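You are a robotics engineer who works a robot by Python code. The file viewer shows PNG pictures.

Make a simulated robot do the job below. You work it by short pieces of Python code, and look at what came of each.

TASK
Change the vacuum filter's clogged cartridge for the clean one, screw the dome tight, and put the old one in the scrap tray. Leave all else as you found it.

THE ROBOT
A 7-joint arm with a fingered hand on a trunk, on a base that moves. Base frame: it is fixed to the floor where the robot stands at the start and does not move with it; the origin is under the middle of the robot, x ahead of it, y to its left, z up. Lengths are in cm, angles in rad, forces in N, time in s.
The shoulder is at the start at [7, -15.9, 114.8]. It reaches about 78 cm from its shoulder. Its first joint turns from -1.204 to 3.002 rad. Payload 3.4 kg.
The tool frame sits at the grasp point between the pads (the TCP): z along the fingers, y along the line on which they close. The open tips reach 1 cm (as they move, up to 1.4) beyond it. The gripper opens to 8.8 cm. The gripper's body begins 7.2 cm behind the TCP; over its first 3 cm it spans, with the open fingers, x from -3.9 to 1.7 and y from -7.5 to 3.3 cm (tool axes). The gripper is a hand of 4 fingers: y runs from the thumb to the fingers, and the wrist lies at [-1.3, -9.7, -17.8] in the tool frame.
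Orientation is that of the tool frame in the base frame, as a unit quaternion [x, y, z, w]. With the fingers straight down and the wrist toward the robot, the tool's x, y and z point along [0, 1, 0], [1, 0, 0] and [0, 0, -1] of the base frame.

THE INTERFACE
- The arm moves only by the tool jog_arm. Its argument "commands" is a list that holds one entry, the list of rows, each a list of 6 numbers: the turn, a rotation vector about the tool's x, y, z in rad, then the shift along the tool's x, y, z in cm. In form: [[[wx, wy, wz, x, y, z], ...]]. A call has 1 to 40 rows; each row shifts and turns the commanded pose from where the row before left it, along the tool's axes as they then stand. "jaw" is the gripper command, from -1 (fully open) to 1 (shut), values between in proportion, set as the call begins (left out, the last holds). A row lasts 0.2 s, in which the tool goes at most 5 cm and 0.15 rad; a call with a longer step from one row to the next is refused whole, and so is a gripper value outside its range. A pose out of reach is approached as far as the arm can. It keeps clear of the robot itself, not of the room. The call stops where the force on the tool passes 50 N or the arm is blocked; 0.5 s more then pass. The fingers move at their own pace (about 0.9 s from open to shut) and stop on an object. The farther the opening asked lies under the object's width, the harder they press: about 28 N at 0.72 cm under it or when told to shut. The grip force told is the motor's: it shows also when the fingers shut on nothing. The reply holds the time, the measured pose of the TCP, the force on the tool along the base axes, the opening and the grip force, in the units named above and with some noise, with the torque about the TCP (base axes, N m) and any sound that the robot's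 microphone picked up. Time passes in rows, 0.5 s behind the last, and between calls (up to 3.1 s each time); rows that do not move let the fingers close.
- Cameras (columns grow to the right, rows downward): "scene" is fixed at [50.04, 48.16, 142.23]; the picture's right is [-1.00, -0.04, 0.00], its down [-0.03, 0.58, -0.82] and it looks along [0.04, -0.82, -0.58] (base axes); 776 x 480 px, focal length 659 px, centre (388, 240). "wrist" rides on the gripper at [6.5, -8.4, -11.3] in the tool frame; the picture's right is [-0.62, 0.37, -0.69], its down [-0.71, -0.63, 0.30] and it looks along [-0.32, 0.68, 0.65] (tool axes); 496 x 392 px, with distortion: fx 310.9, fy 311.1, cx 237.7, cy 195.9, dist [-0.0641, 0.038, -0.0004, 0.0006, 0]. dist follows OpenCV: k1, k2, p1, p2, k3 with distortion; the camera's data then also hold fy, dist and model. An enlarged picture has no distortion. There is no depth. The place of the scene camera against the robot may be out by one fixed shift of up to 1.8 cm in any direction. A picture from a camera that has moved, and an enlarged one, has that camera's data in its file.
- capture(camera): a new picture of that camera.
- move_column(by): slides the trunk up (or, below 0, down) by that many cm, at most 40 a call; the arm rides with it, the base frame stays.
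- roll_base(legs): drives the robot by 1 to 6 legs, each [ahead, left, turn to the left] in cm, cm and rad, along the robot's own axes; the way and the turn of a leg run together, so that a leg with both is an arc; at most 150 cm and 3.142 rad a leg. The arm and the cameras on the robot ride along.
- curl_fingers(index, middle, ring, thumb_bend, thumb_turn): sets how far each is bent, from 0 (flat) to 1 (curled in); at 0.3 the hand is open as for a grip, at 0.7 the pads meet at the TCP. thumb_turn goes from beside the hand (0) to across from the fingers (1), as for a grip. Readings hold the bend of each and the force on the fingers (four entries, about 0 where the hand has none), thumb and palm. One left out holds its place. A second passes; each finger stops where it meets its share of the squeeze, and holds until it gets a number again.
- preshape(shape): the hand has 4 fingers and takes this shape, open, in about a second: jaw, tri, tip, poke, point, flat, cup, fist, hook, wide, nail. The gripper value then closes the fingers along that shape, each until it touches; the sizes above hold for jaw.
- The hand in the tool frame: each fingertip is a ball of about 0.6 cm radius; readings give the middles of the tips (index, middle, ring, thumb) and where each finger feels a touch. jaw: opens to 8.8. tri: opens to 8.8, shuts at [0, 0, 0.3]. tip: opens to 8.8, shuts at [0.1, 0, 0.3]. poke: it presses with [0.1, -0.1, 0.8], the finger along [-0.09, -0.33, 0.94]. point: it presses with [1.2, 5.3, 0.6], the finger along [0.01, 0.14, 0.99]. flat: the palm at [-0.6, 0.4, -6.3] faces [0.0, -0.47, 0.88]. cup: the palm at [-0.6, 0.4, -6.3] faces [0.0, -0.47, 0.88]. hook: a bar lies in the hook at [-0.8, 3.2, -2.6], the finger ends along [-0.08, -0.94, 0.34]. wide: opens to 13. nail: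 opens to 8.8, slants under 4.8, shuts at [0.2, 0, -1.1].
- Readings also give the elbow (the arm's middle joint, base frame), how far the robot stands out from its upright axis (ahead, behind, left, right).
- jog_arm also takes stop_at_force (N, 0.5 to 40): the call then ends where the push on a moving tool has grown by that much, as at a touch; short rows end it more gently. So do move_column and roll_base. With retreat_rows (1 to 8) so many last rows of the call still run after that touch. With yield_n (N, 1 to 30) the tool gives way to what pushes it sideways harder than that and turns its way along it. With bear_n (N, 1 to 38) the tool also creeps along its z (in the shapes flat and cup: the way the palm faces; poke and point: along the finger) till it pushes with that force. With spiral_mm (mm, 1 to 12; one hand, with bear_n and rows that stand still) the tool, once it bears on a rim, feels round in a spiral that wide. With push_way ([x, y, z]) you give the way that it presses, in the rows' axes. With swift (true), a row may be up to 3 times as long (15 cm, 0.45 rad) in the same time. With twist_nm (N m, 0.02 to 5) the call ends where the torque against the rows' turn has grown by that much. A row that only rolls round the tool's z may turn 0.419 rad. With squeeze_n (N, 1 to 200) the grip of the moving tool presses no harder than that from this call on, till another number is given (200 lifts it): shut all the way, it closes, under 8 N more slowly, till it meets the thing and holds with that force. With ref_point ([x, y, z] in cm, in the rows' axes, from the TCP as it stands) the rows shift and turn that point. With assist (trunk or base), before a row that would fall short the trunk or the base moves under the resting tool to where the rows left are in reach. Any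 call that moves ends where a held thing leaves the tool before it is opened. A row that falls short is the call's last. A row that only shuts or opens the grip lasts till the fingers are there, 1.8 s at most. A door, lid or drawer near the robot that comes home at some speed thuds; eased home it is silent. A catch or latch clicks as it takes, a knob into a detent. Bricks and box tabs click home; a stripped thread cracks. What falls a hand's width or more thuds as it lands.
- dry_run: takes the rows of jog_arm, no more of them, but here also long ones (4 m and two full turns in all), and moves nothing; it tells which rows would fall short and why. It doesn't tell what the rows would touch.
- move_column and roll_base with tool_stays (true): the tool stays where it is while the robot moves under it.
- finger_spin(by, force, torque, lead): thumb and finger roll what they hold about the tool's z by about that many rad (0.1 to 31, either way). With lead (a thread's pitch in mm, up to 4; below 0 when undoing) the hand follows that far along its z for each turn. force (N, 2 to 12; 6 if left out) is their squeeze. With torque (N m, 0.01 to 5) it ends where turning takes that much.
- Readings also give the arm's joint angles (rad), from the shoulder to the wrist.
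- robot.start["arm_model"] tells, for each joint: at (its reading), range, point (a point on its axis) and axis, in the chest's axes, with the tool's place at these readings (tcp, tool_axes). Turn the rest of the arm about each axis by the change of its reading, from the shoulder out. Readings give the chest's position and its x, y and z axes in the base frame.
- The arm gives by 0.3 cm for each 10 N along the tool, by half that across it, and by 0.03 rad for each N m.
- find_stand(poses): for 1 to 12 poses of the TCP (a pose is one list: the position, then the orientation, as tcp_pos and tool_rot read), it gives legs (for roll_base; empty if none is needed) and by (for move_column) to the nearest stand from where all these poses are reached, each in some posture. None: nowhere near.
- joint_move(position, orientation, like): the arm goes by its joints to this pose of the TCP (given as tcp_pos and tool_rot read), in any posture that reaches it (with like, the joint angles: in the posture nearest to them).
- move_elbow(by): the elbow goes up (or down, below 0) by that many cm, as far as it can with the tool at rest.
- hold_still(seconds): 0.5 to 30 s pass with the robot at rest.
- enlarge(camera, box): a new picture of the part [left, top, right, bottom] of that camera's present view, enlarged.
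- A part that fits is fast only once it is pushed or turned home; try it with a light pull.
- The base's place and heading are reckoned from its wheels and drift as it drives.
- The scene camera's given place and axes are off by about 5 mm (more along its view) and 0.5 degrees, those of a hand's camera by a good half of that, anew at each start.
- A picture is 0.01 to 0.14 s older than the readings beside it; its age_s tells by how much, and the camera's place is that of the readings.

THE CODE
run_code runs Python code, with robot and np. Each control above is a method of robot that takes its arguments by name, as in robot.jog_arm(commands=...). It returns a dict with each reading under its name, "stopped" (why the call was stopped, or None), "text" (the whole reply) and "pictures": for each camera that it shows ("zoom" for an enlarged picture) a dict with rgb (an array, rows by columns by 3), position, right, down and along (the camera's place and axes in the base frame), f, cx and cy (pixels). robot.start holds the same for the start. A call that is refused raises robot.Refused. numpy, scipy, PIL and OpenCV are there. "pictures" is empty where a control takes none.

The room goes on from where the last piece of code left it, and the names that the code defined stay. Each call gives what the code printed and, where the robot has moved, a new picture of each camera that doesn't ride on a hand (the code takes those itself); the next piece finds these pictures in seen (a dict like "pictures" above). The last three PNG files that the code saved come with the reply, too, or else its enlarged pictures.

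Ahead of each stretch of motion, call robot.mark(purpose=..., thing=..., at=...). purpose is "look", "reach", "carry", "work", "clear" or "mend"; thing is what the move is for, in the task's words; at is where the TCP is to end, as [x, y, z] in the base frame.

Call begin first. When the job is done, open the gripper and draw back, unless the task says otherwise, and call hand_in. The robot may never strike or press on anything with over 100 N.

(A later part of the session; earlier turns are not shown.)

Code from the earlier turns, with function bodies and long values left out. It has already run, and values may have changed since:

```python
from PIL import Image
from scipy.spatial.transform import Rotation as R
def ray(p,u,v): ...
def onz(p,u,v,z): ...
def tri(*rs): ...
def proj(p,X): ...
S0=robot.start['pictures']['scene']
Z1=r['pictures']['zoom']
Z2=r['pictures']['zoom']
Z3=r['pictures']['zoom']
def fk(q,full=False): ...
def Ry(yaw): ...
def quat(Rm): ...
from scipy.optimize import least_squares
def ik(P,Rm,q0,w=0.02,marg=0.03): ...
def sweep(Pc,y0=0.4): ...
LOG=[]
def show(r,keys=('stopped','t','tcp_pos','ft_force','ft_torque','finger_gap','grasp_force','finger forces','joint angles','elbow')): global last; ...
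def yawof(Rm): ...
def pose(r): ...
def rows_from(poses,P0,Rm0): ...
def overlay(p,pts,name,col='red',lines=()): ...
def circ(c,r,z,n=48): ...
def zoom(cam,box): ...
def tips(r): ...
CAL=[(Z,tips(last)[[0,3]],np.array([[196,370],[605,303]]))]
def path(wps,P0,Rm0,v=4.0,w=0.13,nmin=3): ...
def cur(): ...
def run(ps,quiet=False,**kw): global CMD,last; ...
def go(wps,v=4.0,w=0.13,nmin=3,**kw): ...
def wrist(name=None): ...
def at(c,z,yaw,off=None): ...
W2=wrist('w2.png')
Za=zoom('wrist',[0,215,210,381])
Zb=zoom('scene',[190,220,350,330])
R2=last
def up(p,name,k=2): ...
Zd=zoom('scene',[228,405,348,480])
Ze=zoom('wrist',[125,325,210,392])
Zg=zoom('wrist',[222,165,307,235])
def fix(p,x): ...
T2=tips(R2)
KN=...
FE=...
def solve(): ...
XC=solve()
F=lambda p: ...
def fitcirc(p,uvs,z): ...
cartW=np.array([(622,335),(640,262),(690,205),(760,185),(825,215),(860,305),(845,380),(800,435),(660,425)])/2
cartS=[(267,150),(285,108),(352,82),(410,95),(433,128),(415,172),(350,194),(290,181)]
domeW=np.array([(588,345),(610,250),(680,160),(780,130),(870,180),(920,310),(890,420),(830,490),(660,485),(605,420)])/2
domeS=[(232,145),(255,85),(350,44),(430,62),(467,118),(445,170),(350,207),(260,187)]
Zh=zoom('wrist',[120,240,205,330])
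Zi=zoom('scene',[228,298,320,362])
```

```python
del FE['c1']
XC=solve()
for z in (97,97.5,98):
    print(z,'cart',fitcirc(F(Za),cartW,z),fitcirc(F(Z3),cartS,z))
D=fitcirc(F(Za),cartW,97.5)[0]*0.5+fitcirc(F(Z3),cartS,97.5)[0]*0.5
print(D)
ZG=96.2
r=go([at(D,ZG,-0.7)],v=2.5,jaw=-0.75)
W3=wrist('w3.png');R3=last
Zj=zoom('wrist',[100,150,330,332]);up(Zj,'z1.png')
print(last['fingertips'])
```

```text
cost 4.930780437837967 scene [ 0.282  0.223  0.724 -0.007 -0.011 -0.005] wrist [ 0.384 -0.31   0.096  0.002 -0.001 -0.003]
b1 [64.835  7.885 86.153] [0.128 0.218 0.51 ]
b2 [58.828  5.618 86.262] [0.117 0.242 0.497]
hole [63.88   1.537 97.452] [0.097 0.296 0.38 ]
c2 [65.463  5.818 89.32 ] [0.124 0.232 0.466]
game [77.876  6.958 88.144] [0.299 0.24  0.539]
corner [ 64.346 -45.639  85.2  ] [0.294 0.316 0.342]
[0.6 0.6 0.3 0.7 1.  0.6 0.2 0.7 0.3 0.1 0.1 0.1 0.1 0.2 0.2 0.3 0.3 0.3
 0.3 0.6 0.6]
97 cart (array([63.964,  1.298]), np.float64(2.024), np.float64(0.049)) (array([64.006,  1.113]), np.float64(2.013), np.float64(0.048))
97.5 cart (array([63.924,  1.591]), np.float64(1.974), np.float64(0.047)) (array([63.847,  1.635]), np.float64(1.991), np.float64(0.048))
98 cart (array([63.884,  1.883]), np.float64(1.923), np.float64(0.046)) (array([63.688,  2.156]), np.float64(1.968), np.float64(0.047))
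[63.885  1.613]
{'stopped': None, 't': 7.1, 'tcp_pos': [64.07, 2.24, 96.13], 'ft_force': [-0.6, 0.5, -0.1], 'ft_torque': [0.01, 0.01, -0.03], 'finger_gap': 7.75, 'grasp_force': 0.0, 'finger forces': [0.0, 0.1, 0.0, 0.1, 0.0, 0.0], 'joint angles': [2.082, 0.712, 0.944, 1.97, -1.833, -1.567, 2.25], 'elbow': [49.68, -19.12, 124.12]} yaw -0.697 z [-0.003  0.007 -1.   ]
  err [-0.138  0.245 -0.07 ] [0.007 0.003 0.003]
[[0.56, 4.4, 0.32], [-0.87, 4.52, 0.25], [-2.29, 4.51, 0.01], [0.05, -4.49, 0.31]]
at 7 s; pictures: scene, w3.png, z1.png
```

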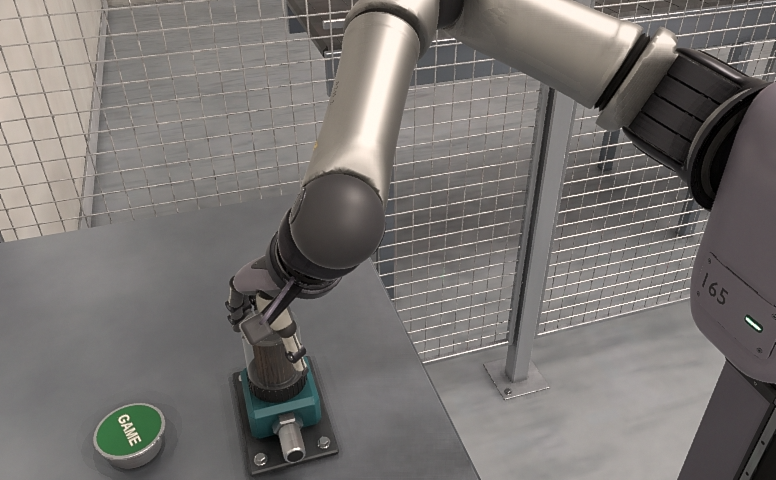

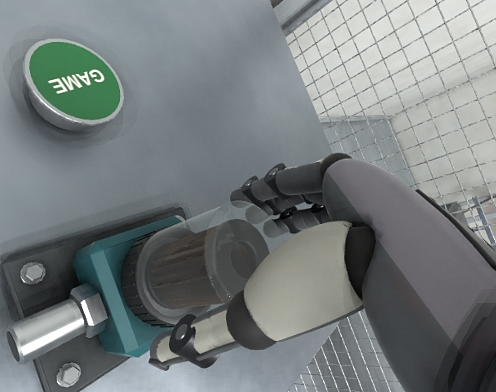

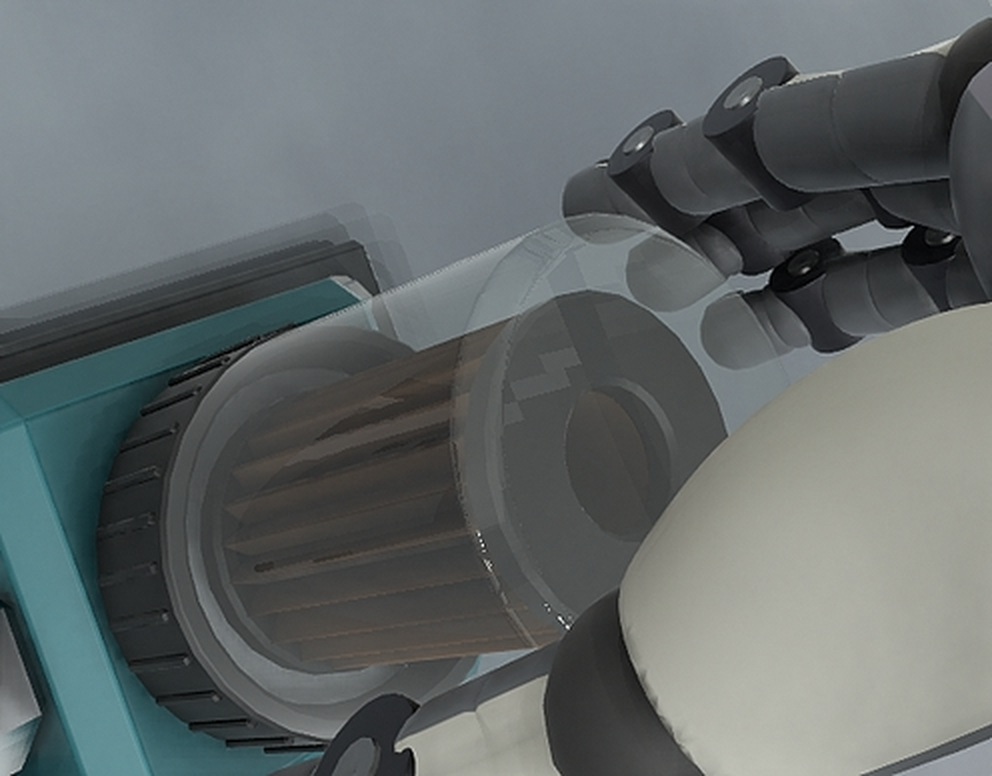

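```python
Zk=zoom('wrist',[0,240,180,392]);up(Zk,'z1.png')
FE['hole'].append((Zj,(621/2,460/2)));FE['game'].append((W3,(76,79)))
XC=solve()
overlay(F(Zj),[],'z2.png',lines=[circ(D,2.0,97.5),circ(D,2.8,98),circ(D,2.9,92)])
print([np.round(np.array(robot.capture(camera='wrist')['pictures']['wrist']['position']),2) for i in range(3)])
```

```text
cost 7.465210380608388 scene [ 0.253  0.477  1.097 -0.003 -0.013 -0.001] wrist [ 0.402 -0.22   0.083  0.006 -0.002 -0.001]
b1 [64.872  7.963 86.5  ] [0.122 0.204 0.401]
b2 [58.933  5.703 86.555] [0.104 0.226 0.403]
hole [63.941  1.602 97.539] [0.082 0.252 0.278]
c2 [65.482  5.917 89.63 ] [0.117 0.213 0.368]
game [77.716  7.102 88.672] [0.232 0.191 0.346]
corner [ 64.366 -45.518  85.358] [0.292 0.309 0.327]
[0.9 0.5 0.2 0.7 1.4 0.6 0.2 0.7 0.2 0.  0.  0.  0.  0.4 0.9 1.1 0.3 0.3
 0.4 0.8 0.9 0.4 0.4]
[array([ 62.  ,  12.56, 107.53]), array([ 62.  ,  12.56, 107.53]), array([ 62.  ,  12.56, 107.53])]
at 7 s; pictures: z1.png, z2.png
```

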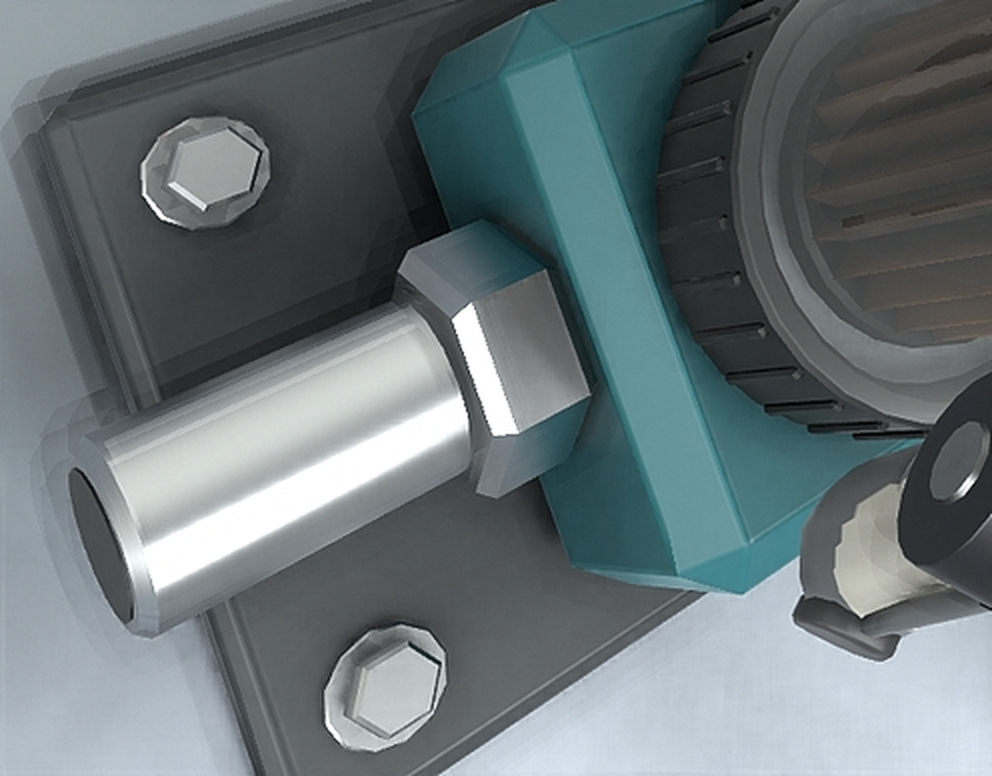

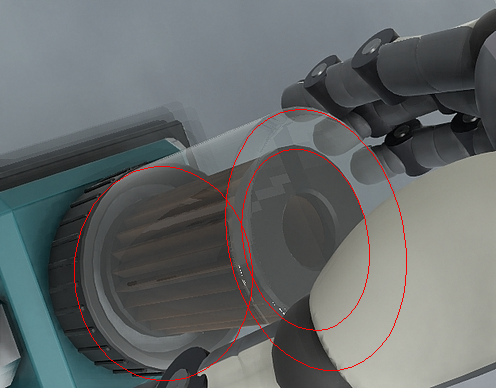

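```python
FE['b1'].append((Zk,(214/2,166/2)));FE['b2'].append((Zk,(397/2,686/2)));FE['c2'].append((Zk,(500/2,73/2)))
XC=solve()
i=list(FE).index('hole');D=XC[12+3*i:14+3*i].copy();print(D)
CMD=None
T=at(D,ZG,-0.7)
ps=path([T],*cur(),nmin=2);ps+= [T]*3
r=run(ps,jaw=1);print(r['text'])
W4=wrist('w4.png')
```

```text
cost 10.05463199630032 scene [ 0.411  0.473  1.025 -0.004 -0.015  0.002] wrist [ 0.402 -0.135  0.092  0.011 -0.002  0.001]
b1 [64.988  7.935 86.387] [0.107 0.183 0.385]
b2 [59.051  5.604 86.306] [0.089 0.206 0.38 ]
hole [63.964  1.575 97.499] [0.083 0.25  0.276]
c2 [65.57   5.885 89.534] [0.105 0.199 0.361]
game [77.841  7.074 88.601] [0.225 0.189 0.341]
corner [ 64.45  -45.423  85.398] [0.289 0.304 0.323]
[0.9 0.4 0.4 0.6 1.5 0.6 0.2 0.8 0.2 0.2 0.5 0.8 0.4 0.9 1.2 0.2 0.7 0.6
 0.3 0.1 0.3 0.3 0.8 0.7 0.5 0.5]
[63.964  1.575]
{'stopped': None, 't': 8.9, 'tcp_pos': [64.42, 1.91, 96.37], 'ft_force': [-0.6, 1.1, -0.5], 'ft_torque': [0.03, -0.04, 0.22], 'finger_gap': 4.51, 'grasp_force': 28.3, 'finger forces': [13.8, 9.5, 3.5, 0.1, 27.8, 0.1], 'joint angles': [2.065, 0.721, 0.962, 1.96, -1.845, -1.585, 2.236], 'elbow': [49.99, -19.53, 124.04]} yaw -0.702 z [-0.005 -0.003 -1.   ]
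  err [ 0.134 -0.047  0.17 ] [-0.003  0.005 -0.002]
t: 8.9
tcp_pos: [64.42, 1.91, 96.37]
tool_rot: [0.907, 0.421, -0.003, 0.0]
ft_force: [-0.6, 1.1, -0.5]
mean force: [0.7, -0.1, -0.08]
ft_torque: [0.03, -0.04, 0.22]
finger_gap: 4.51
grasp_force: 28.3
shape: jaw
bend: [0.48, 0.47, 0.51, 0.51, 1.0]
finger forces: [13.8, 9.5, 3.5, 0.1, 27.8, 0.1]
fingertips: [[0.6, 2.96, 0.29], [-1.01, 3.19, 0.31], [-2.44, 2.81, -0.06], [0.0, -3.21, 0.32]]
touch: [[0.4, 2.72, 0.31], [-0.93, 2.98, 0.38], [-2.19, 2.41, 0.03], [-0.03, -2.9, 0.32]]
joint angles: [2.065, 0.721, 0.962, 1.96, -1.845, -1.585, 2.236]
elbow: [49.99, -19.53, 124.04]
joints allow a turn about the tool's z of: [2.443, -4.712]
trunk travel left (down, up): [-77.0, 7.0]
robot x, y, heading: [12.54, 1.25, 0.363]
stands out: [52.5, 25.7, 26.1, 40.0]
chest position: [12.48, 1.16, 114.75]
chest axes: [[0.9362, 0.3515, -0.0009], [-0.3515, 0.9362, 0.001], [0.0012, -0.0006, 1.0]]
at 9 s; pictures: scene, w4.png
```

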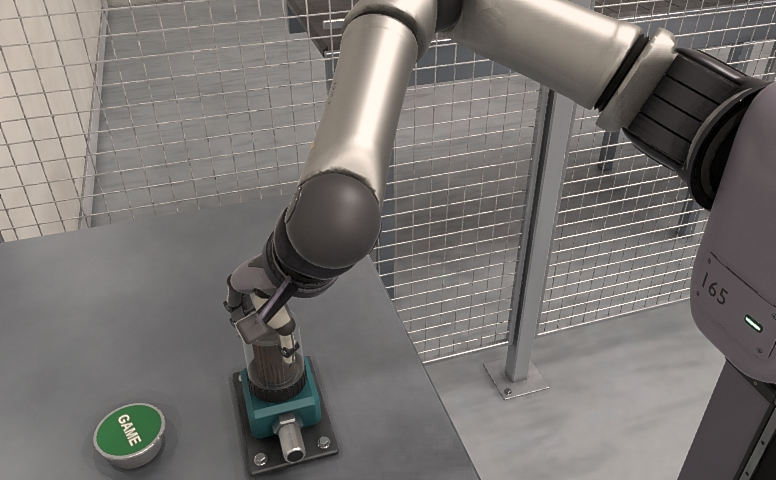

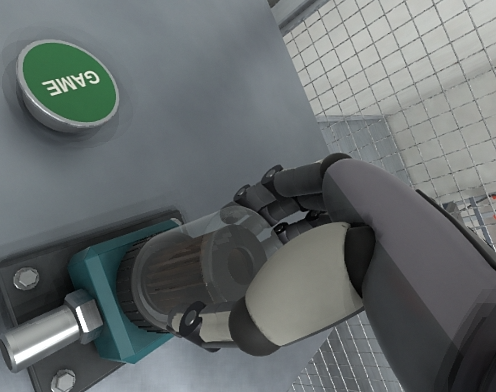

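```python
def centre(r):
    t=np.array(r['fingertips'])[:,:2];w=np.array([1,1,0.3,1])
    s=least_squares(lambda x:w*(np.linalg.norm(t-x[:2],axis=1)-x[2]),[-0.5,0,3.2]).x
    P,Rm=pose(r);return s,P+Rm@np.array([s[0],s[1],0])
print(centre(last))
Zr0=zoom('wrist',[90,210,260,370])
def twist(dyaw,step=0.14,lead=0.04,ref=(-0.62,0,0),ease=True,**kw):
    global CMD,last
    n=int(np.ceil(abs(dyaw)/step))
    vel=np.ones(n)
    if ease:vel=np.concatenate([[0.35,0.7],np.ones(max(n-1,0)),[0.5]])
    a=vel/vel.sum()*dyaw
    rows=[[0,0,float(-x),0,0,float(-lead*x)] for x in a]
    r=robot.jog_arm(commands=[rows],ref_point=list(ref),**kw);last=r;CMD=None;LOG.append(r);show(r)
    print('  centre',*centre(r),[l for l in r['text'].split('\n') if 'sound' in l or 'hear' in l or 'mean' in l])
    return r
robot.mark(purpose='work',thing='the dome',at=at(D,96.5,2.4)[0].tolist())
r=twist(0.7,step=0.1,twist_nm=2.5)
print(r['text'])
Zr1=zoom('wrist',[90,210,260,370])
Image.fromarray(np.hstack([Zr0['rgb'],Zr1['rgb']])).save('z1.png')
W5=wrist('w5.png')
```

```text
(array([-0.691, -0.033,  3.252]), array([63.949,  1.403, 96.374]))
{'stopped': None, 't': 11.4, 'tcp_pos': [63.98, 2.11, 96.26], 'ft_force': [2.1, 3.2, -0.1], 'ft_torque': [0.02, -0.05, -0.02], 'finger_gap': 4.19, 'grasp_force': 27.6, 'finger forces': [14.2, 10.5, 5.0, 0.1, 27.9, 0.0], 'joint angles': [2.155, 0.97, 0.883, 2.161, -2.087, -1.218, 1.646], 'elbow': [46.72, -26.16, 122.73]} yaw 0.0 z [ 0.003 -0.003 -1.   ]
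  centre [-0.786 -0.041  3.212] [63.939  1.324 96.262] []
t: 11.4
tcp_pos: [63.98, 2.11, 96.26]
tool_rot: [0.707, 0.707, 0.0, 0.002]
ft_force: [2.1, 3.2, -0.1]
ft_torque: [0.02, -0.05, -0.02]
finger_gap: 4.19
grasp_force: 27.6
shape: jaw
bend: [0.49, 0.47, 0.51, 0.55, 1.0]
finger forces: [14.2, 10.5, 5.0, 0.1, 27.9, 0.0]
fingertips: [[0.63, 2.83, 0.3], [-0.87, 3.19, 0.32], [-2.3, 2.66, -0.04], [-0.2, -3.2, 0.27]]
touch: [[0.46, 2.6, 0.33], [-0.9, 2.8, 0.34], [-2.11, 2.37, 0.02], [-0.2, -2.86, 0.27]]
joint angles: [2.155, 0.97, 0.883, 2.161, -2.087, -1.218, 1.646]
elbow: [46.72, -26.16, 122.73]
joints allow a turn about the tool's z of: [3.142, -4.014]
trunk travel left (down, up): [-77.0, 7.0]
robot x, y, heading: [12.54, 1.26, 0.363]
stands out: [54.0, 25.7, 26.1, 45.1]
chest position: [12.51, 1.23, 114.85]
chest axes: [[0.9362, 0.3515, -0.0014], [-0.3515, 0.9362, 0.0007], [0.0016, -0.0001, 1.0]]
at 11 s; pictures: scene, z1.png, w5.png
```

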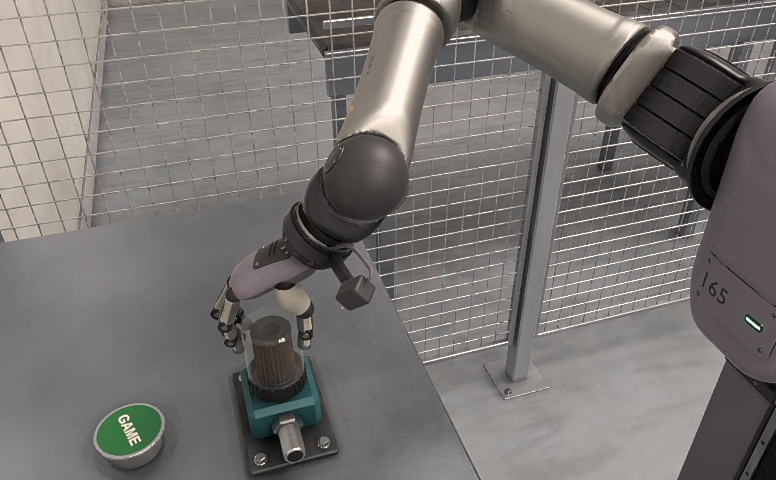

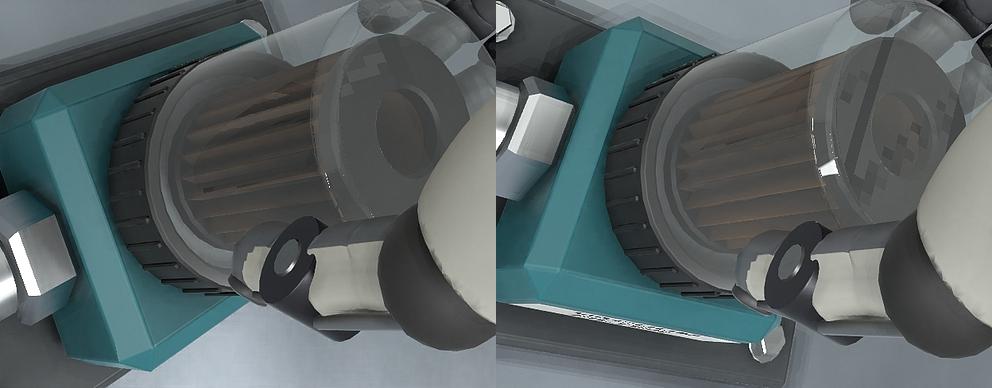

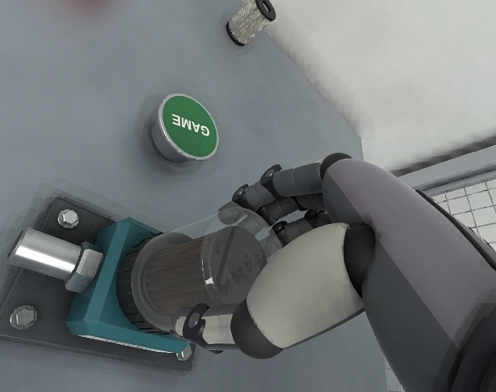

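```python
ZA5=zoom('wrist',[205,0,300,75])
r=twist(0.95,ref=(-0.66,0,0))
W6=wrist('w6.png')
Zl=zoom('wrist',[20,200,230,366]);up(Zl,'z1.png')
up(ZA5,'z2.png',1)
```

```text
{'stopped': None, 't': 13.8, 'tcp_pos': [63.51, 1.84, 96.36], 'ft_force': [-0.3, 2.5, 0.0], 'ft_torque': [-0.02, 0.01, -0.05], 'finger_gap': 4.19, 'grasp_force': 28.1, 'finger forces': [16.4, 9.6, 4.3, 0.0, 26.6, 0.1], 'joint angles': [2.203, 1.204, 0.826, 2.056, -1.607, -0.71, 0.25], 'elbow': [43.73, -31.06, 120.38]} yaw 0.951 z [ 0.006 -0.002 -1.   ]
  centre [-0.662 -0.115  3.216] [63.981  1.362 96.364] []
at 14 s; pictures: scene, w6.png, z1.png, z2.png
```

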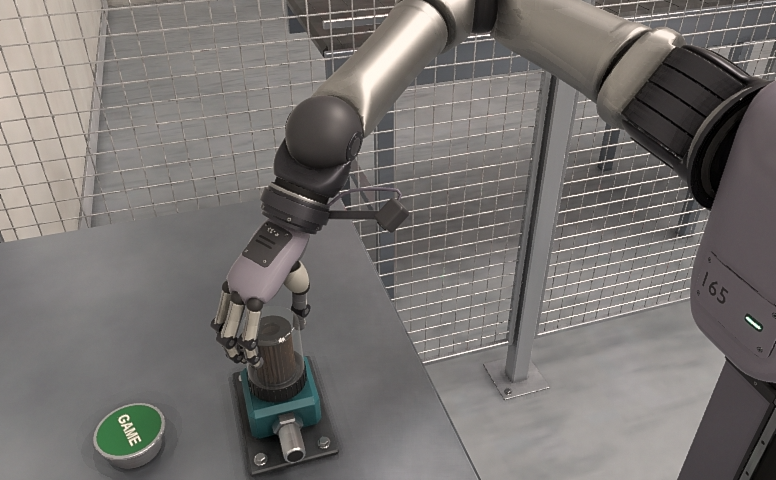

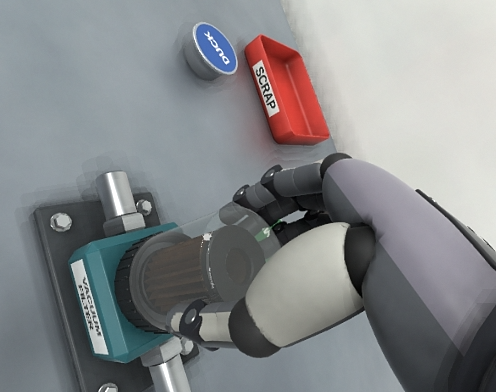

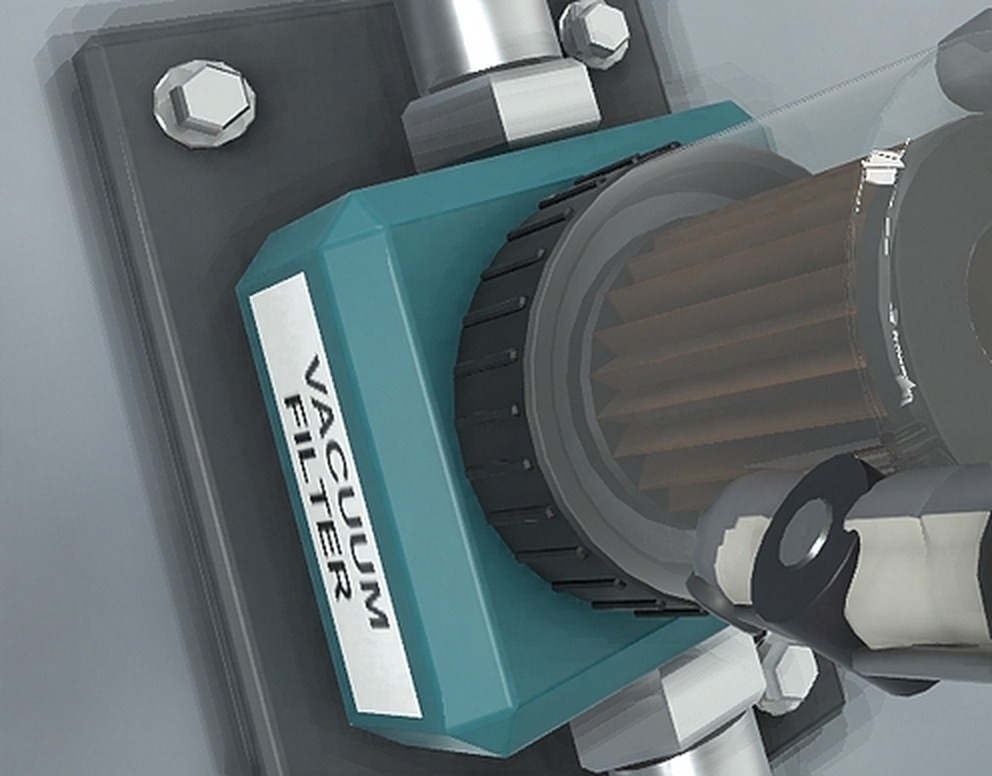

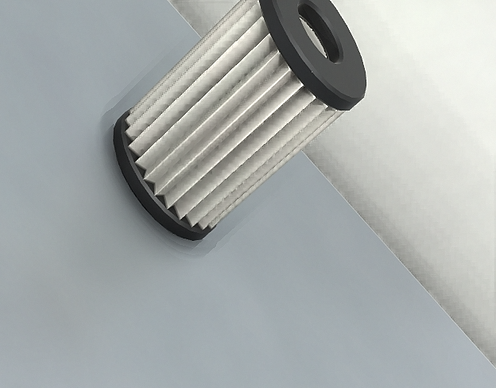

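```python
ZT=85.2
print('tray corners',[onz(F(W6),u,v,ZT+3) for u,v in[(260,35),(299,52),(330,138),(290,133)]])
print('duck',onz(F(W6),216,49,ZT+3.2))
print('clean base',fitcirc(F(ZA5),[(114,125),(113,150),(130,195),(165,230),(195,240),(212,230)],ZT))
Zt6=zoom('wrist',[170,10,350,155]);up(Zt6,'z1.png')
print(robot.dry_run(commands=[[[0,0,-0.14,0,0,0]]*18])['text'])
q=np.array(last['joint angles'])
def chest(r):return np.array(r['chest position']),np.array(r['chest axes']).T
cp,cR=chest(last)
for y in np.arange(1.0,3.7,0.3):
    P,Rm=at(D,96.4,y);q,e=ik(cR.T@(P-cp),cR.T@Rm,q);print(round(y,2),q,round(e,3),cp+cR@fk(q,True)[2][3])
```

```text
tray corners [array([80.482, 37.571, 88.2  ]), array([91.323, 41.948, 88.2  ]), array([96.462, 26.298, 88.2  ]), array([84.543, 22.208, 88.2  ])]
duck [71.419 28.01  88.4  ]
clean base (array([102.495,  11.455]), np.float64(2.034), np.float64(0.082))
every row is in reach
fingertips at the last pose, as now bent (base frame): [[60.9, 0.2, 96.1], [60.2, 1.6, 96.1], [60.2, 3.0, 96.4], [66.5, 2.7, 96.1]]
1.0 [ 2.189  1.209  0.839  2.029 -1.528 -0.707  0.133] 0.0 [ 43.589 -30.992 120.252]
1.3 [ 2.075  1.205  0.956  1.911 -1.194 -0.774 -0.428] 0.0 [ 44.182 -30.633 119.361]
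1.6 [ 1.969  1.156  1.059  1.774 -0.955 -0.926 -0.877] 0.0 [ 45.408 -29.437 118.877]
1.9 [ 1.89   1.075  1.129  1.629 -0.816 -1.119 -1.226] 0.0 [ 46.978 -27.546 118.639]
2.2 [ 1.835  0.975  1.173  1.484 -0.752 -1.322 -1.514] 0.0 [ 48.594 -25.13  118.499]
2.5 [ 1.798  0.868  1.196  1.352 -0.742 -1.518 -1.771] 0.0 [ 50.012 -22.406 118.399]
2.8 [ 1.775  0.764  1.205  1.244 -0.775 -1.691 -2.018] 0.0 [ 51.082 -19.645 118.355]
3.1 [ 1.765  0.672  1.201  1.174 -0.844 -1.83  -2.264] 0.0 [ 51.759 -17.159 118.408]
3.4 [ 1.767  0.601  1.189  1.152 -0.941 -1.927 -2.509] 0.0 [ 52.097 -15.224 118.625]
3.7 [ 1.785  0.555  1.165  1.184 -1.052 -1.977 -2.751] 0.0 [ 52.188 -13.972 119.123]
at 14 s; pictures: scene, z1.png
```

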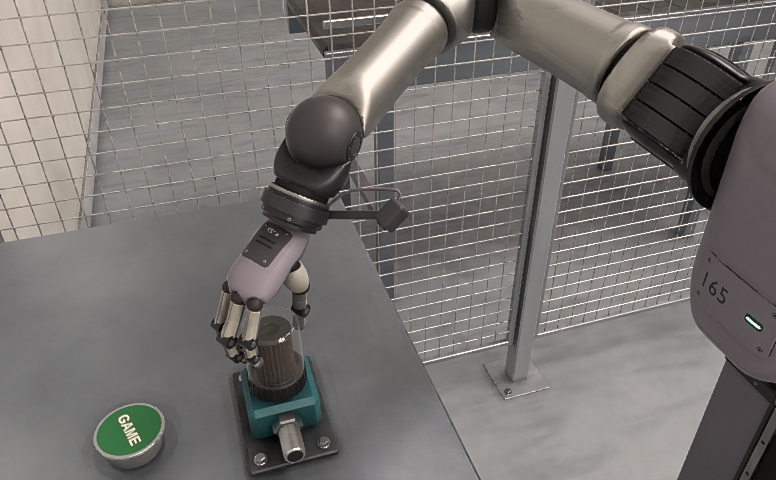

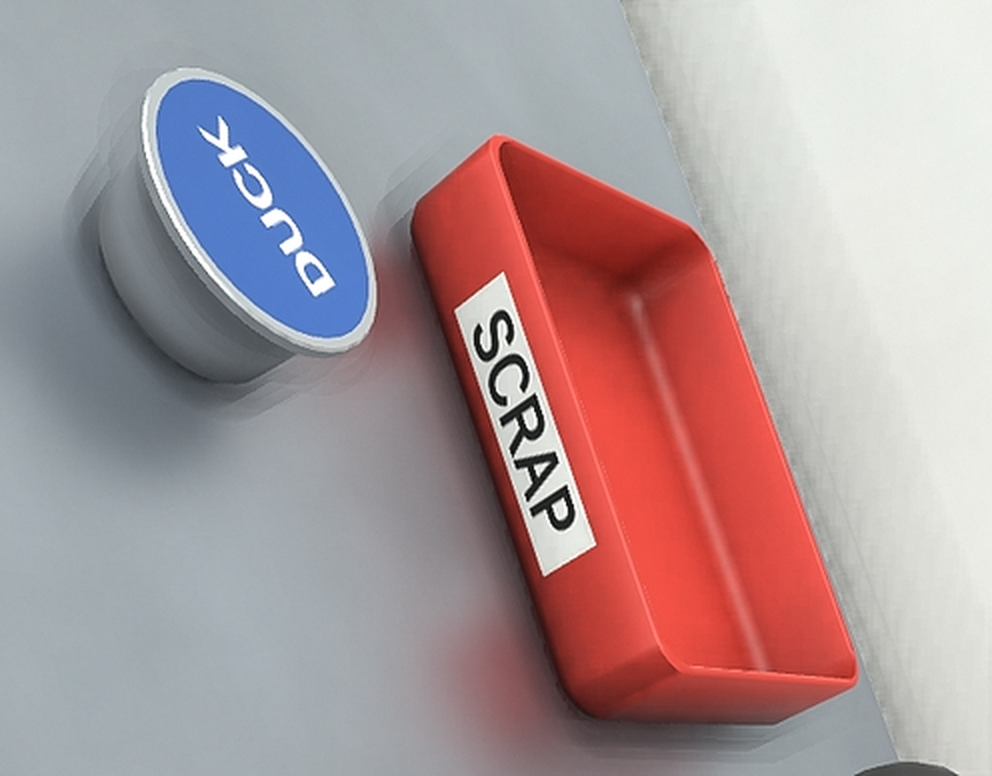

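```python
r=twist(2.1,ref=(-0.66,-0.05,0),lead=0.0,bear_n=3,push_way=[0,0,-1])
print(r['text'])
W7=wrist('w7.png')
```

```text
{'stopped': None, 't': 17.7, 'tcp_pos': [64.0, 0.9, 96.47], 'ft_force': [-1.7, 4.3, -6.9], 'ft_torque': [0.01, 0.03, -0.02], 'finger_gap': 4.18, 'grasp_force': 28.1, 'finger forces': [14.5, 9.9, 5.0, 0.0, 26.2, 0.0], 'joint angles': [1.826, 0.674, 1.1, 1.196, -0.771, -1.775, -2.241], 'elbow': [51.43, -17.47, 119.29]} yaw 3.044 z [ 0.003 -0.006 -1.   ]
  centre [-0.798  0.002  3.187] [64.076  1.694 96.466] []
t: 17.7
tcp_pos: [64.0, 0.9, 96.47]
tool_rot: [-0.672, 0.741, -0.003, -0.001]
ft_force: [-1.7, 4.3, -6.9]
ft_torque: [0.01, 0.03, -0.02]
finger_gap: 4.18
grasp_force: 28.1
shape: jaw
bend: [0.49, 0.47, 0.51, 0.55, 1.0]
finger forces: [14.5, 9.9, 5.0, 0.0, 26.2, 0.0]
fingertips: [[0.52, 2.89, 0.31], [-0.93, 3.21, 0.32], [-2.3, 2.66, -0.04], [-0.06, -3.1, 0.32]]
touch: [[0.43, 2.71, 0.19], [-0.86, 2.75, 0.22], [-2.09, 2.36, -0.06], [-0.03, -2.79, 0.27]]
joint angles: [1.826, 0.674, 1.1, 1.196, -0.771, -1.775, -2.241]
elbow: [51.43, -17.47, 119.29]
joints allow a turn about the tool's z of: [6.283, -1.047]
trunk travel left (down, up): [-77.0, 7.0]
robot x, y, heading: [12.54, 1.25, 0.363]
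stands out: [63.1, 25.7, 26.1, 38.7]
chest position: [12.52, 1.26, 114.87]
chest axes: [[0.9362, 0.3514, -0.0016], [-0.3514, 0.9362, 0.0004], [0.0017, 0.0002, 1.0]]
at 18 s; pictures: scene, w7.png
```

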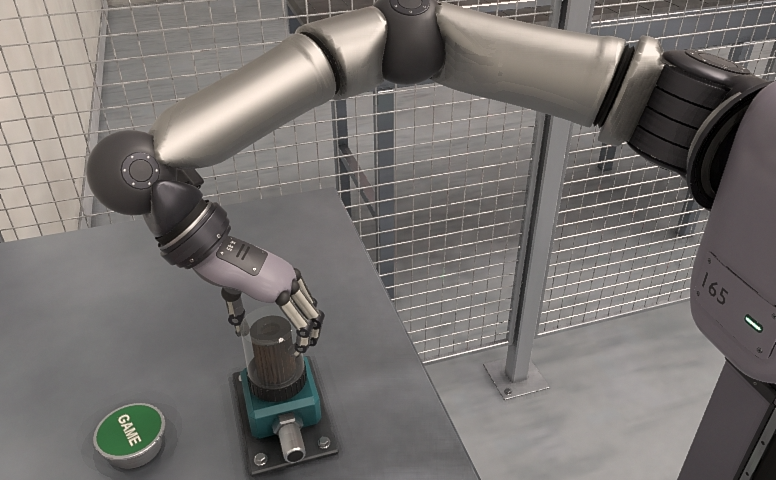

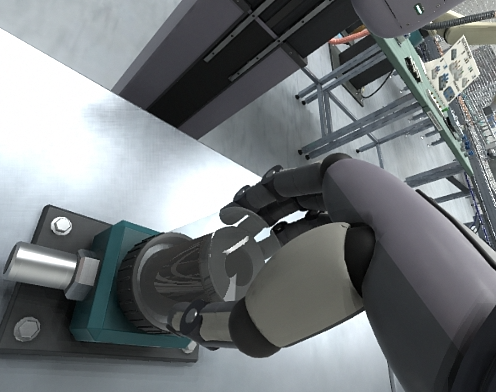

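```python
Zi2=zoom('scene',[220,295,340,415])
Image.fromarray(np.hstack([Z3['rgb'][:,150:600],Zi2['rgb'][:,150:600]])).save('z1.png')
try:print(robot.dry_run(commands=[[[0,0,0.2,0,0,0]]*26],ref_point=[-0.7,0,0])['text'])
except Exception as e:print(e);print(robot.dry_run(commands=[[[0,0,0.2,0,0,0]]*26])['text'])
q=np.array(last['joint angles'])
for y in np.arange(3.0,-2.6,-0.3):
    P,Rm=at(D,96.4,y);q,e=ik(cR.T@(P-cp),cR.T@Rm,q);print(round(y,2),q,round(e,3),cp+cR@fk(q,True)[2][3])
print([ (np.round(centre(r)[1],2),r['ft_force']) for r in LOG[2:]])
```

```text
every row is in reach
fingertips at the last pose, as now bent (base frame): [[63.4, -1.8, 96.4], [62.0, -1.2, 96.4], [61.2, 0.0, 96.7], [66.3, 3.5, 96.4]]
3.0 [ 1.822  0.682  1.102  1.192 -0.756 -1.756 -2.214] 0.0 [ 51.506 -17.593 119.426]
2.7 [ 1.856  0.773  1.074  1.277 -0.684 -1.599 -1.978] 0.0 [ 50.709 -20.124 119.707]
2.4 [ 1.914  0.871  1.022  1.394 -0.644 -1.409 -1.743] 0.0 [ 49.524 -22.793 120.185]
2.1 [ 1.984  0.969  0.966  1.532 -0.658 -1.202 -1.487] 0.0 [ 48.038 -25.389 120.557]
1.8 [ 2.082  1.053  0.879  1.677 -0.728 -0.987 -1.194] 0.0 [ 46.422 -27.577 121.029]
1.5 [ 2.21   1.106  0.755  1.821 -0.877 -0.781 -0.826] 0.0 [ 44.937 -29.107 121.778]
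1.2 [ 2.386  1.089  0.562  1.953 -1.111 -0.592 -0.343] 0.0 [ 43.858 -29.466 123.679]
0.9 [ 2.532  0.985  0.383  2.063 -1.483 -0.465  0.328] 0.0 [ 43.338 -28.208 126.806]
0.6 [ 2.524  0.951  0.415  2.139 -1.887 -0.596  0.998] 0.0 [ 43.641 -27.426 127.413]
0.3 [ 2.473  0.89   0.488  2.173 -2.027 -0.803  1.438] 0.0 [ 44.579 -25.781 127.985]
0.0 [ 2.425  0.783  0.545  2.161 -2.001 -0.99   1.766] 0.0 [ 45.679 -23.021 129.038]
-0.3 [ 2.377  0.671  0.595  2.103 -1.885 -1.15   2.021] 0.0 [ 46.675 -19.917 129.791]
-0.6 [ 2.326  0.572  0.637  2.008 -1.729 -1.287  2.226] 0.0 [ 47.515 -17.023 129.968]
-0.9 [ 2.272  0.494  0.667  1.885 -1.563 -1.407  2.4  ] 0.0 [ 48.242 -14.592 129.613]
-1.2 [ 2.23   0.421  0.665  1.745 -1.384 -1.496  2.555] 0.0 [ 48.725 -12.396 129.192]
-1.5 [ 2.195  0.357  0.636  1.599 -1.196 -1.565  2.698] 0.0 [ 49.051 -10.526 128.686]
-1.8 [ 2.173  0.292  0.567  1.456 -0.985 -1.607  2.827] 0.0 [ 49.155  -8.778 128.325]
-2.1 [ 2.164  0.218  0.443  1.328 -0.734 -1.623  2.936] 0.0 [ 49.013  -6.985 128.166]
-2.4 [ 2.174  0.076  0.184  1.226 -0.358 -1.606  2.972] 0.0 [ 48.153  -3.858 128.406]
[(array([63.95,  1.4 , 96.37]), [-0.6, 1.1, -0.5]), (array([63.94,  1.32, 96.26]), [2.1, 3.2, -0.1]), (array([63.98,  1.36, 96.36]), [-0.3, 2.5, 0.0]), (array([64.08,  1.69, 96.47]), [-1.7, 4.3, -6.9])]
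at 18 s; pictures: scene, z1.png
```

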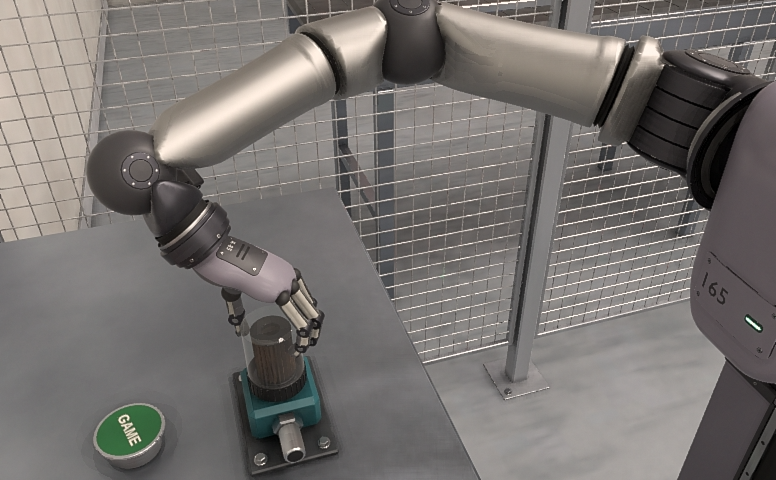

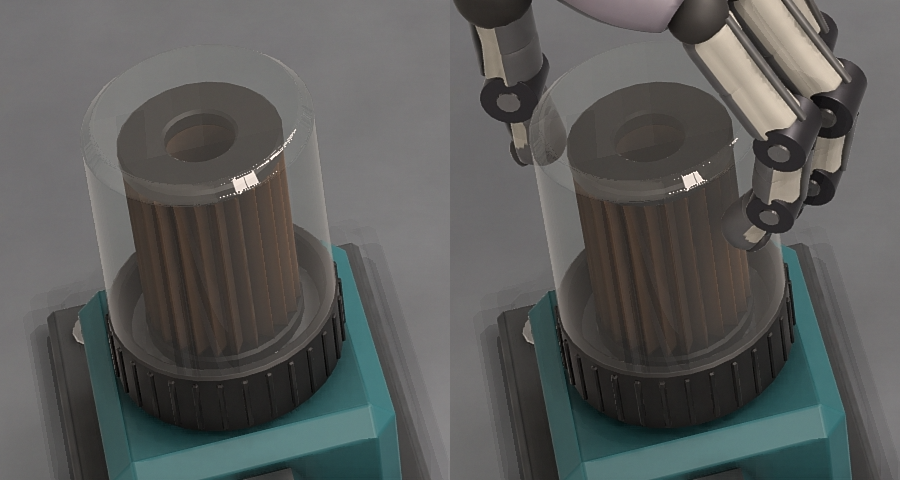

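```python
D=np.array([64.0,1.52]);OFF=np.array([-0.6,0,0])
TURN=[3.75]
def swing(y0,y1,z0,z1,step=0.145,c=None,off=None):
    c=D if c is None else c
    n=int(np.ceil(abs(y1-y0)/step))
    vel=np.concatenate([[0.4,0.75],np.ones(max(n-1,0)),[0.5]]);u=np.cumsum(vel)/vel.sum()
    return [at(c,z0+(z1-z0)*x,y0+(y1-y0)*x,off) for x in u]
CMD=None
P,Rm=pose(last)
# the hand is pulled down 0.2 cm by the thread: its aim lies that much higher
CMD=(P+np.array([0.03,-0.06,0.15]),Rm)
ps=[CMD]+swing(3.044,-1.6,96.5,96.3)
print(len(ps))
r=run(ps,jaw=-0.7)
W8=wrist('w8.png')
```

```text
36
{'stopped': None, 't': 27.1, 'tcp_pos': [64.55, 1.26, 96.36], 'ft_force': [0.5, -0.3, -0.7], 'ft_torque': [-0.02, 0.0, 0.0], 'finger_gap': 7.7, 'grasp_force': 0.1, 'finger forces': [0.1, 0.1, 0.1, 0.0, 0.0, 0.1], 'joint angles': [2.105, 0.426, 0.761, 1.548, -1.243, -1.689, 2.782], 'elbow': [50.02, -11.73, 126.61]} yaw -1.603 z [-0.006 -0.004 -1.   ]
  err [-0.05  -0.242  0.06 ] [-0.004  0.006 -0.003]
at 27 s; pictures: scene, w8.png
```

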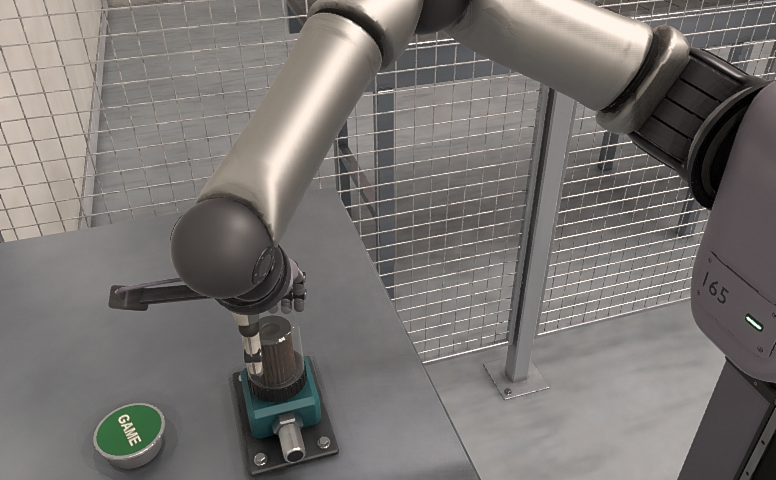

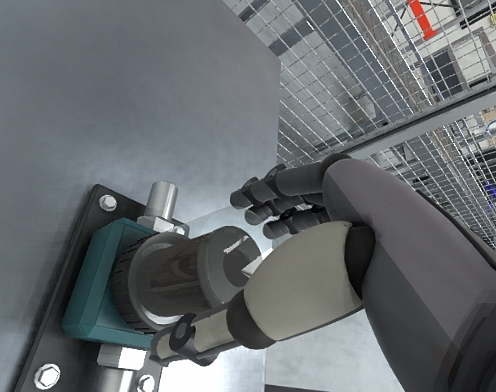

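```python
CMD=None
T=at(D,96.3,-1.6)
r=run([T,T],jaw=1);print(centre(r))
r=twist(4.65,ref=(-0.6,0,0),step=0.145,lead=0.0,bear_n=3,push_way=[0,0,-1])
print(r['text'])
Zi3=zoom('scene',[220,295,340,415])
Image.fromarray(np.hstack([Z3['rgb'][:,150:600],Zi3['rgb'][:,150:600]])).save('z1.png')
```

```text
{'stopped': None, 't': 28.1, 'tcp_pos': [64.66, 1.52, 96.28], 'ft_force': [0.0, -0.5, -0.3], 'ft_torque': [-0.03, 0.01, 0.01], 'finger_gap': 5.89, 'grasp_force': 0.0, 'finger forces': [0.2, 0.8, 0.1, 0.0, 0.0, 0.0], 'joint angles': [2.103, 0.419, 0.761, 1.548, -1.248, -1.684, 2.782], 'elbow': [50.11, -11.9, 126.41]} yaw -1.595 z [ 0.002 -0.002 -1.   ]
  err [ 0.06   0.018 -0.02 ] [-0.002 -0.002  0.005]
(array([-0.308, -0.137,  3.549]), array([64.355,  1.664, 96.279]))
{'stopped': None, 't': 36.0, 'tcp_pos': [63.89, 0.89, 96.55], 'ft_force': [-0.3, -2.5, -2.4], 'ft_torque': [0.02, 0.06, -0.06], 'finger_gap': 4.12, 'grasp_force': 28.1, 'finger forces': [14.7, 9.0, 4.4, 0.0, 26.6, 0.0], 'joint angles': [1.887, 0.639, 0.979, 1.19, -0.689, -1.74, -2.299], 'elbow': [51.32, -16.86, 120.73]} yaw 3.055 z [-0.003  0.006 -1.   ]
  centre [-0.709 -0.064  3.174] [64.015  1.591 96.554] []
t: 36.0
tcp_pos: [63.89, 0.89, 96.55]
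tool_rot: [-0.676, 0.737, 0.003, 0.001]
ft_force: [-0.3, -2.5, -2.4]
ft_torque: [0.02, 0.06, -0.06]
finger_gap: 4.12
grasp_force: 28.1
shape: jaw
bend: [0.49, 0.47, 0.52, 0.55, 1.0]
finger forces: [14.7, 9.0, 4.4, 0.0, 26.6, 0.0]
fingertips: [[0.46, 2.89, 0.39], [-0.84, 3.1, 0.29], [-2.32, 2.71, 0.0], [0.11, -3.13, 0.32]]
touch: [[0.43, 2.66, 0.41], [-0.83, 2.77, 0.27], [-2.09, 2.4, -0.01], [-0.01, -2.83, 0.29]]
joint angles: [1.887, 0.639, 0.979, 1.19, -0.689, -1.74, -2.299]
elbow: [51.32, -16.86, 120.73]
joints allow a turn about the tool's z of: [2.094, -1.047]
trunk travel left (down, up): [-77.2, 6.8]
robot x, y, heading: [12.54, 1.25, 0.363]
stands out: [63.0, 25.7, 26.1, 38.3]
chest position: [12.72, 1.11, 114.91]
chest axes: [[0.9362, 0.3513, -0.0008], [-0.3513, 0.9362, 0.0018], [0.0014, -0.0015, 1.0]]
at 36 s; pictures: scene, z1.png
```

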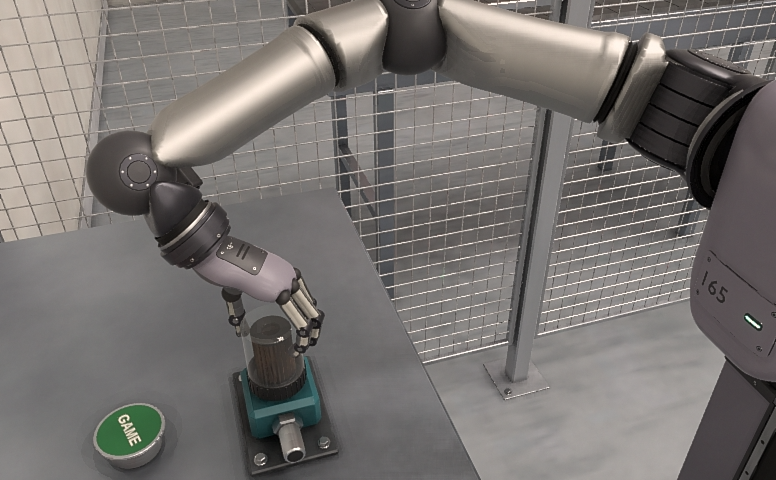

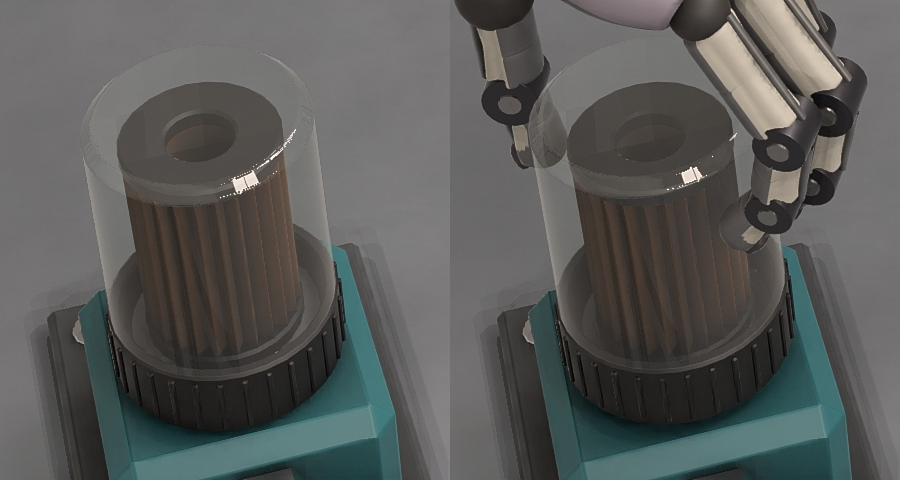

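```python
TURN.append(4.65)
def regrip(y1,z1,jaw=-0.7,zadd=0.0):
    global CMD
    P,Rm=pose(last);y0=yawof(Rm)
    if y0<-2.2:y0+=2*np.pi
    f=np.array(last['ft_force'])
    CMD=(P-f*np.array([0.015,0.015,0.03]),Rm)
    ps=[CMD]+swing(y0,y1,CMD[0][2],z1)
    run(ps,jaw=jaw)
    CMD=None
    T=at(D,z1,y1)
    r=run([T]*4,jaw=1);print(centre(r))
    return r
regrip(-1.6,96.4)
r=twist(4.65,ref=(-0.6,0,0),step=0.145,lead=0.0,bear_n=4,push_way=[0,0,-1])
Zi3=zoom('scene',[220,295,340,415])
Image.fromarray(np.hstack([Z3['rgb'][:,150:600],Zi3['rgb'][:,150:600]])).save('z1.png')
```

```text
{'stopped': None, 't': 45.5, 'tcp_pos': [64.57, 1.43, 96.33], 'ft_force': [-0.8, 0.7, -0.6], 'ft_torque': [-0.01, 0.01, -0.01], 'finger_gap': 7.56, 'grasp_force': 0.1, 'finger forces': [0.1, 0.1, 0.0, 0.0, 0.0, 0.0], 'joint angles': [2.274, 0.162, 0.407, 1.545, 2.215, 1.426, -0.485], 'elbow': [46.95, -6.42, 130.93]} yaw -1.605 z [ 0.002 -0.002 -1.   ]
  err [-0.03  -0.072 -0.07 ] [-0.002 -0.002 -0.005]
{'stopped': None, 't': 46.9, 'tcp_pos': [64.53, 1.44, 96.21], 'ft_force': [-1.2, -1.6, 0.5], 'ft_torque': [0.01, -0.01, 0.03], 'finger_gap': 5.56, 'grasp_force': 14.1, 'finger forces': [0.7, 0.1, 0.7, 0.0, 0.3, 0.0], 'joint angles': [2.274, 0.164, 0.407, 1.545, 2.213, 1.424, -0.485], 'elbow': [46.95, -6.42, 130.93]} yaw -1.605 z [ 0.002 -0.002 -1.   ]
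  err [-0.07  -0.062 -0.19 ] [-0.002 -0.002 -0.005]
(array([-0.684, -0.013,  3.495]), array([63.846,  1.476, 96.209]))
{'stopped': None, 't': 54.4, 'tcp_pos': [63.93, 0.89, 96.42], 'ft_force': [-0.4, -2.0, -2.4], 'ft_torque': [-0.01, -0.02, -0.07], 'finger_gap': 4.15, 'grasp_force': 27.8, 'finger forces': [14.6, 9.0, 5.8, 0.0, 28.0, 0.1], 'joint angles': [2.157, 0.267, 0.195, 1.189, -0.056, -1.58, -2.686], 'elbow': [49.36, -8.97, 127.63]} yaw 3.05 z [ 0.001 -0.001 -1.   ]
  centre [-0.638  0.043  3.138] [63.945  1.529 96.419] []
at 54 s; pictures: scene, z1.png
```

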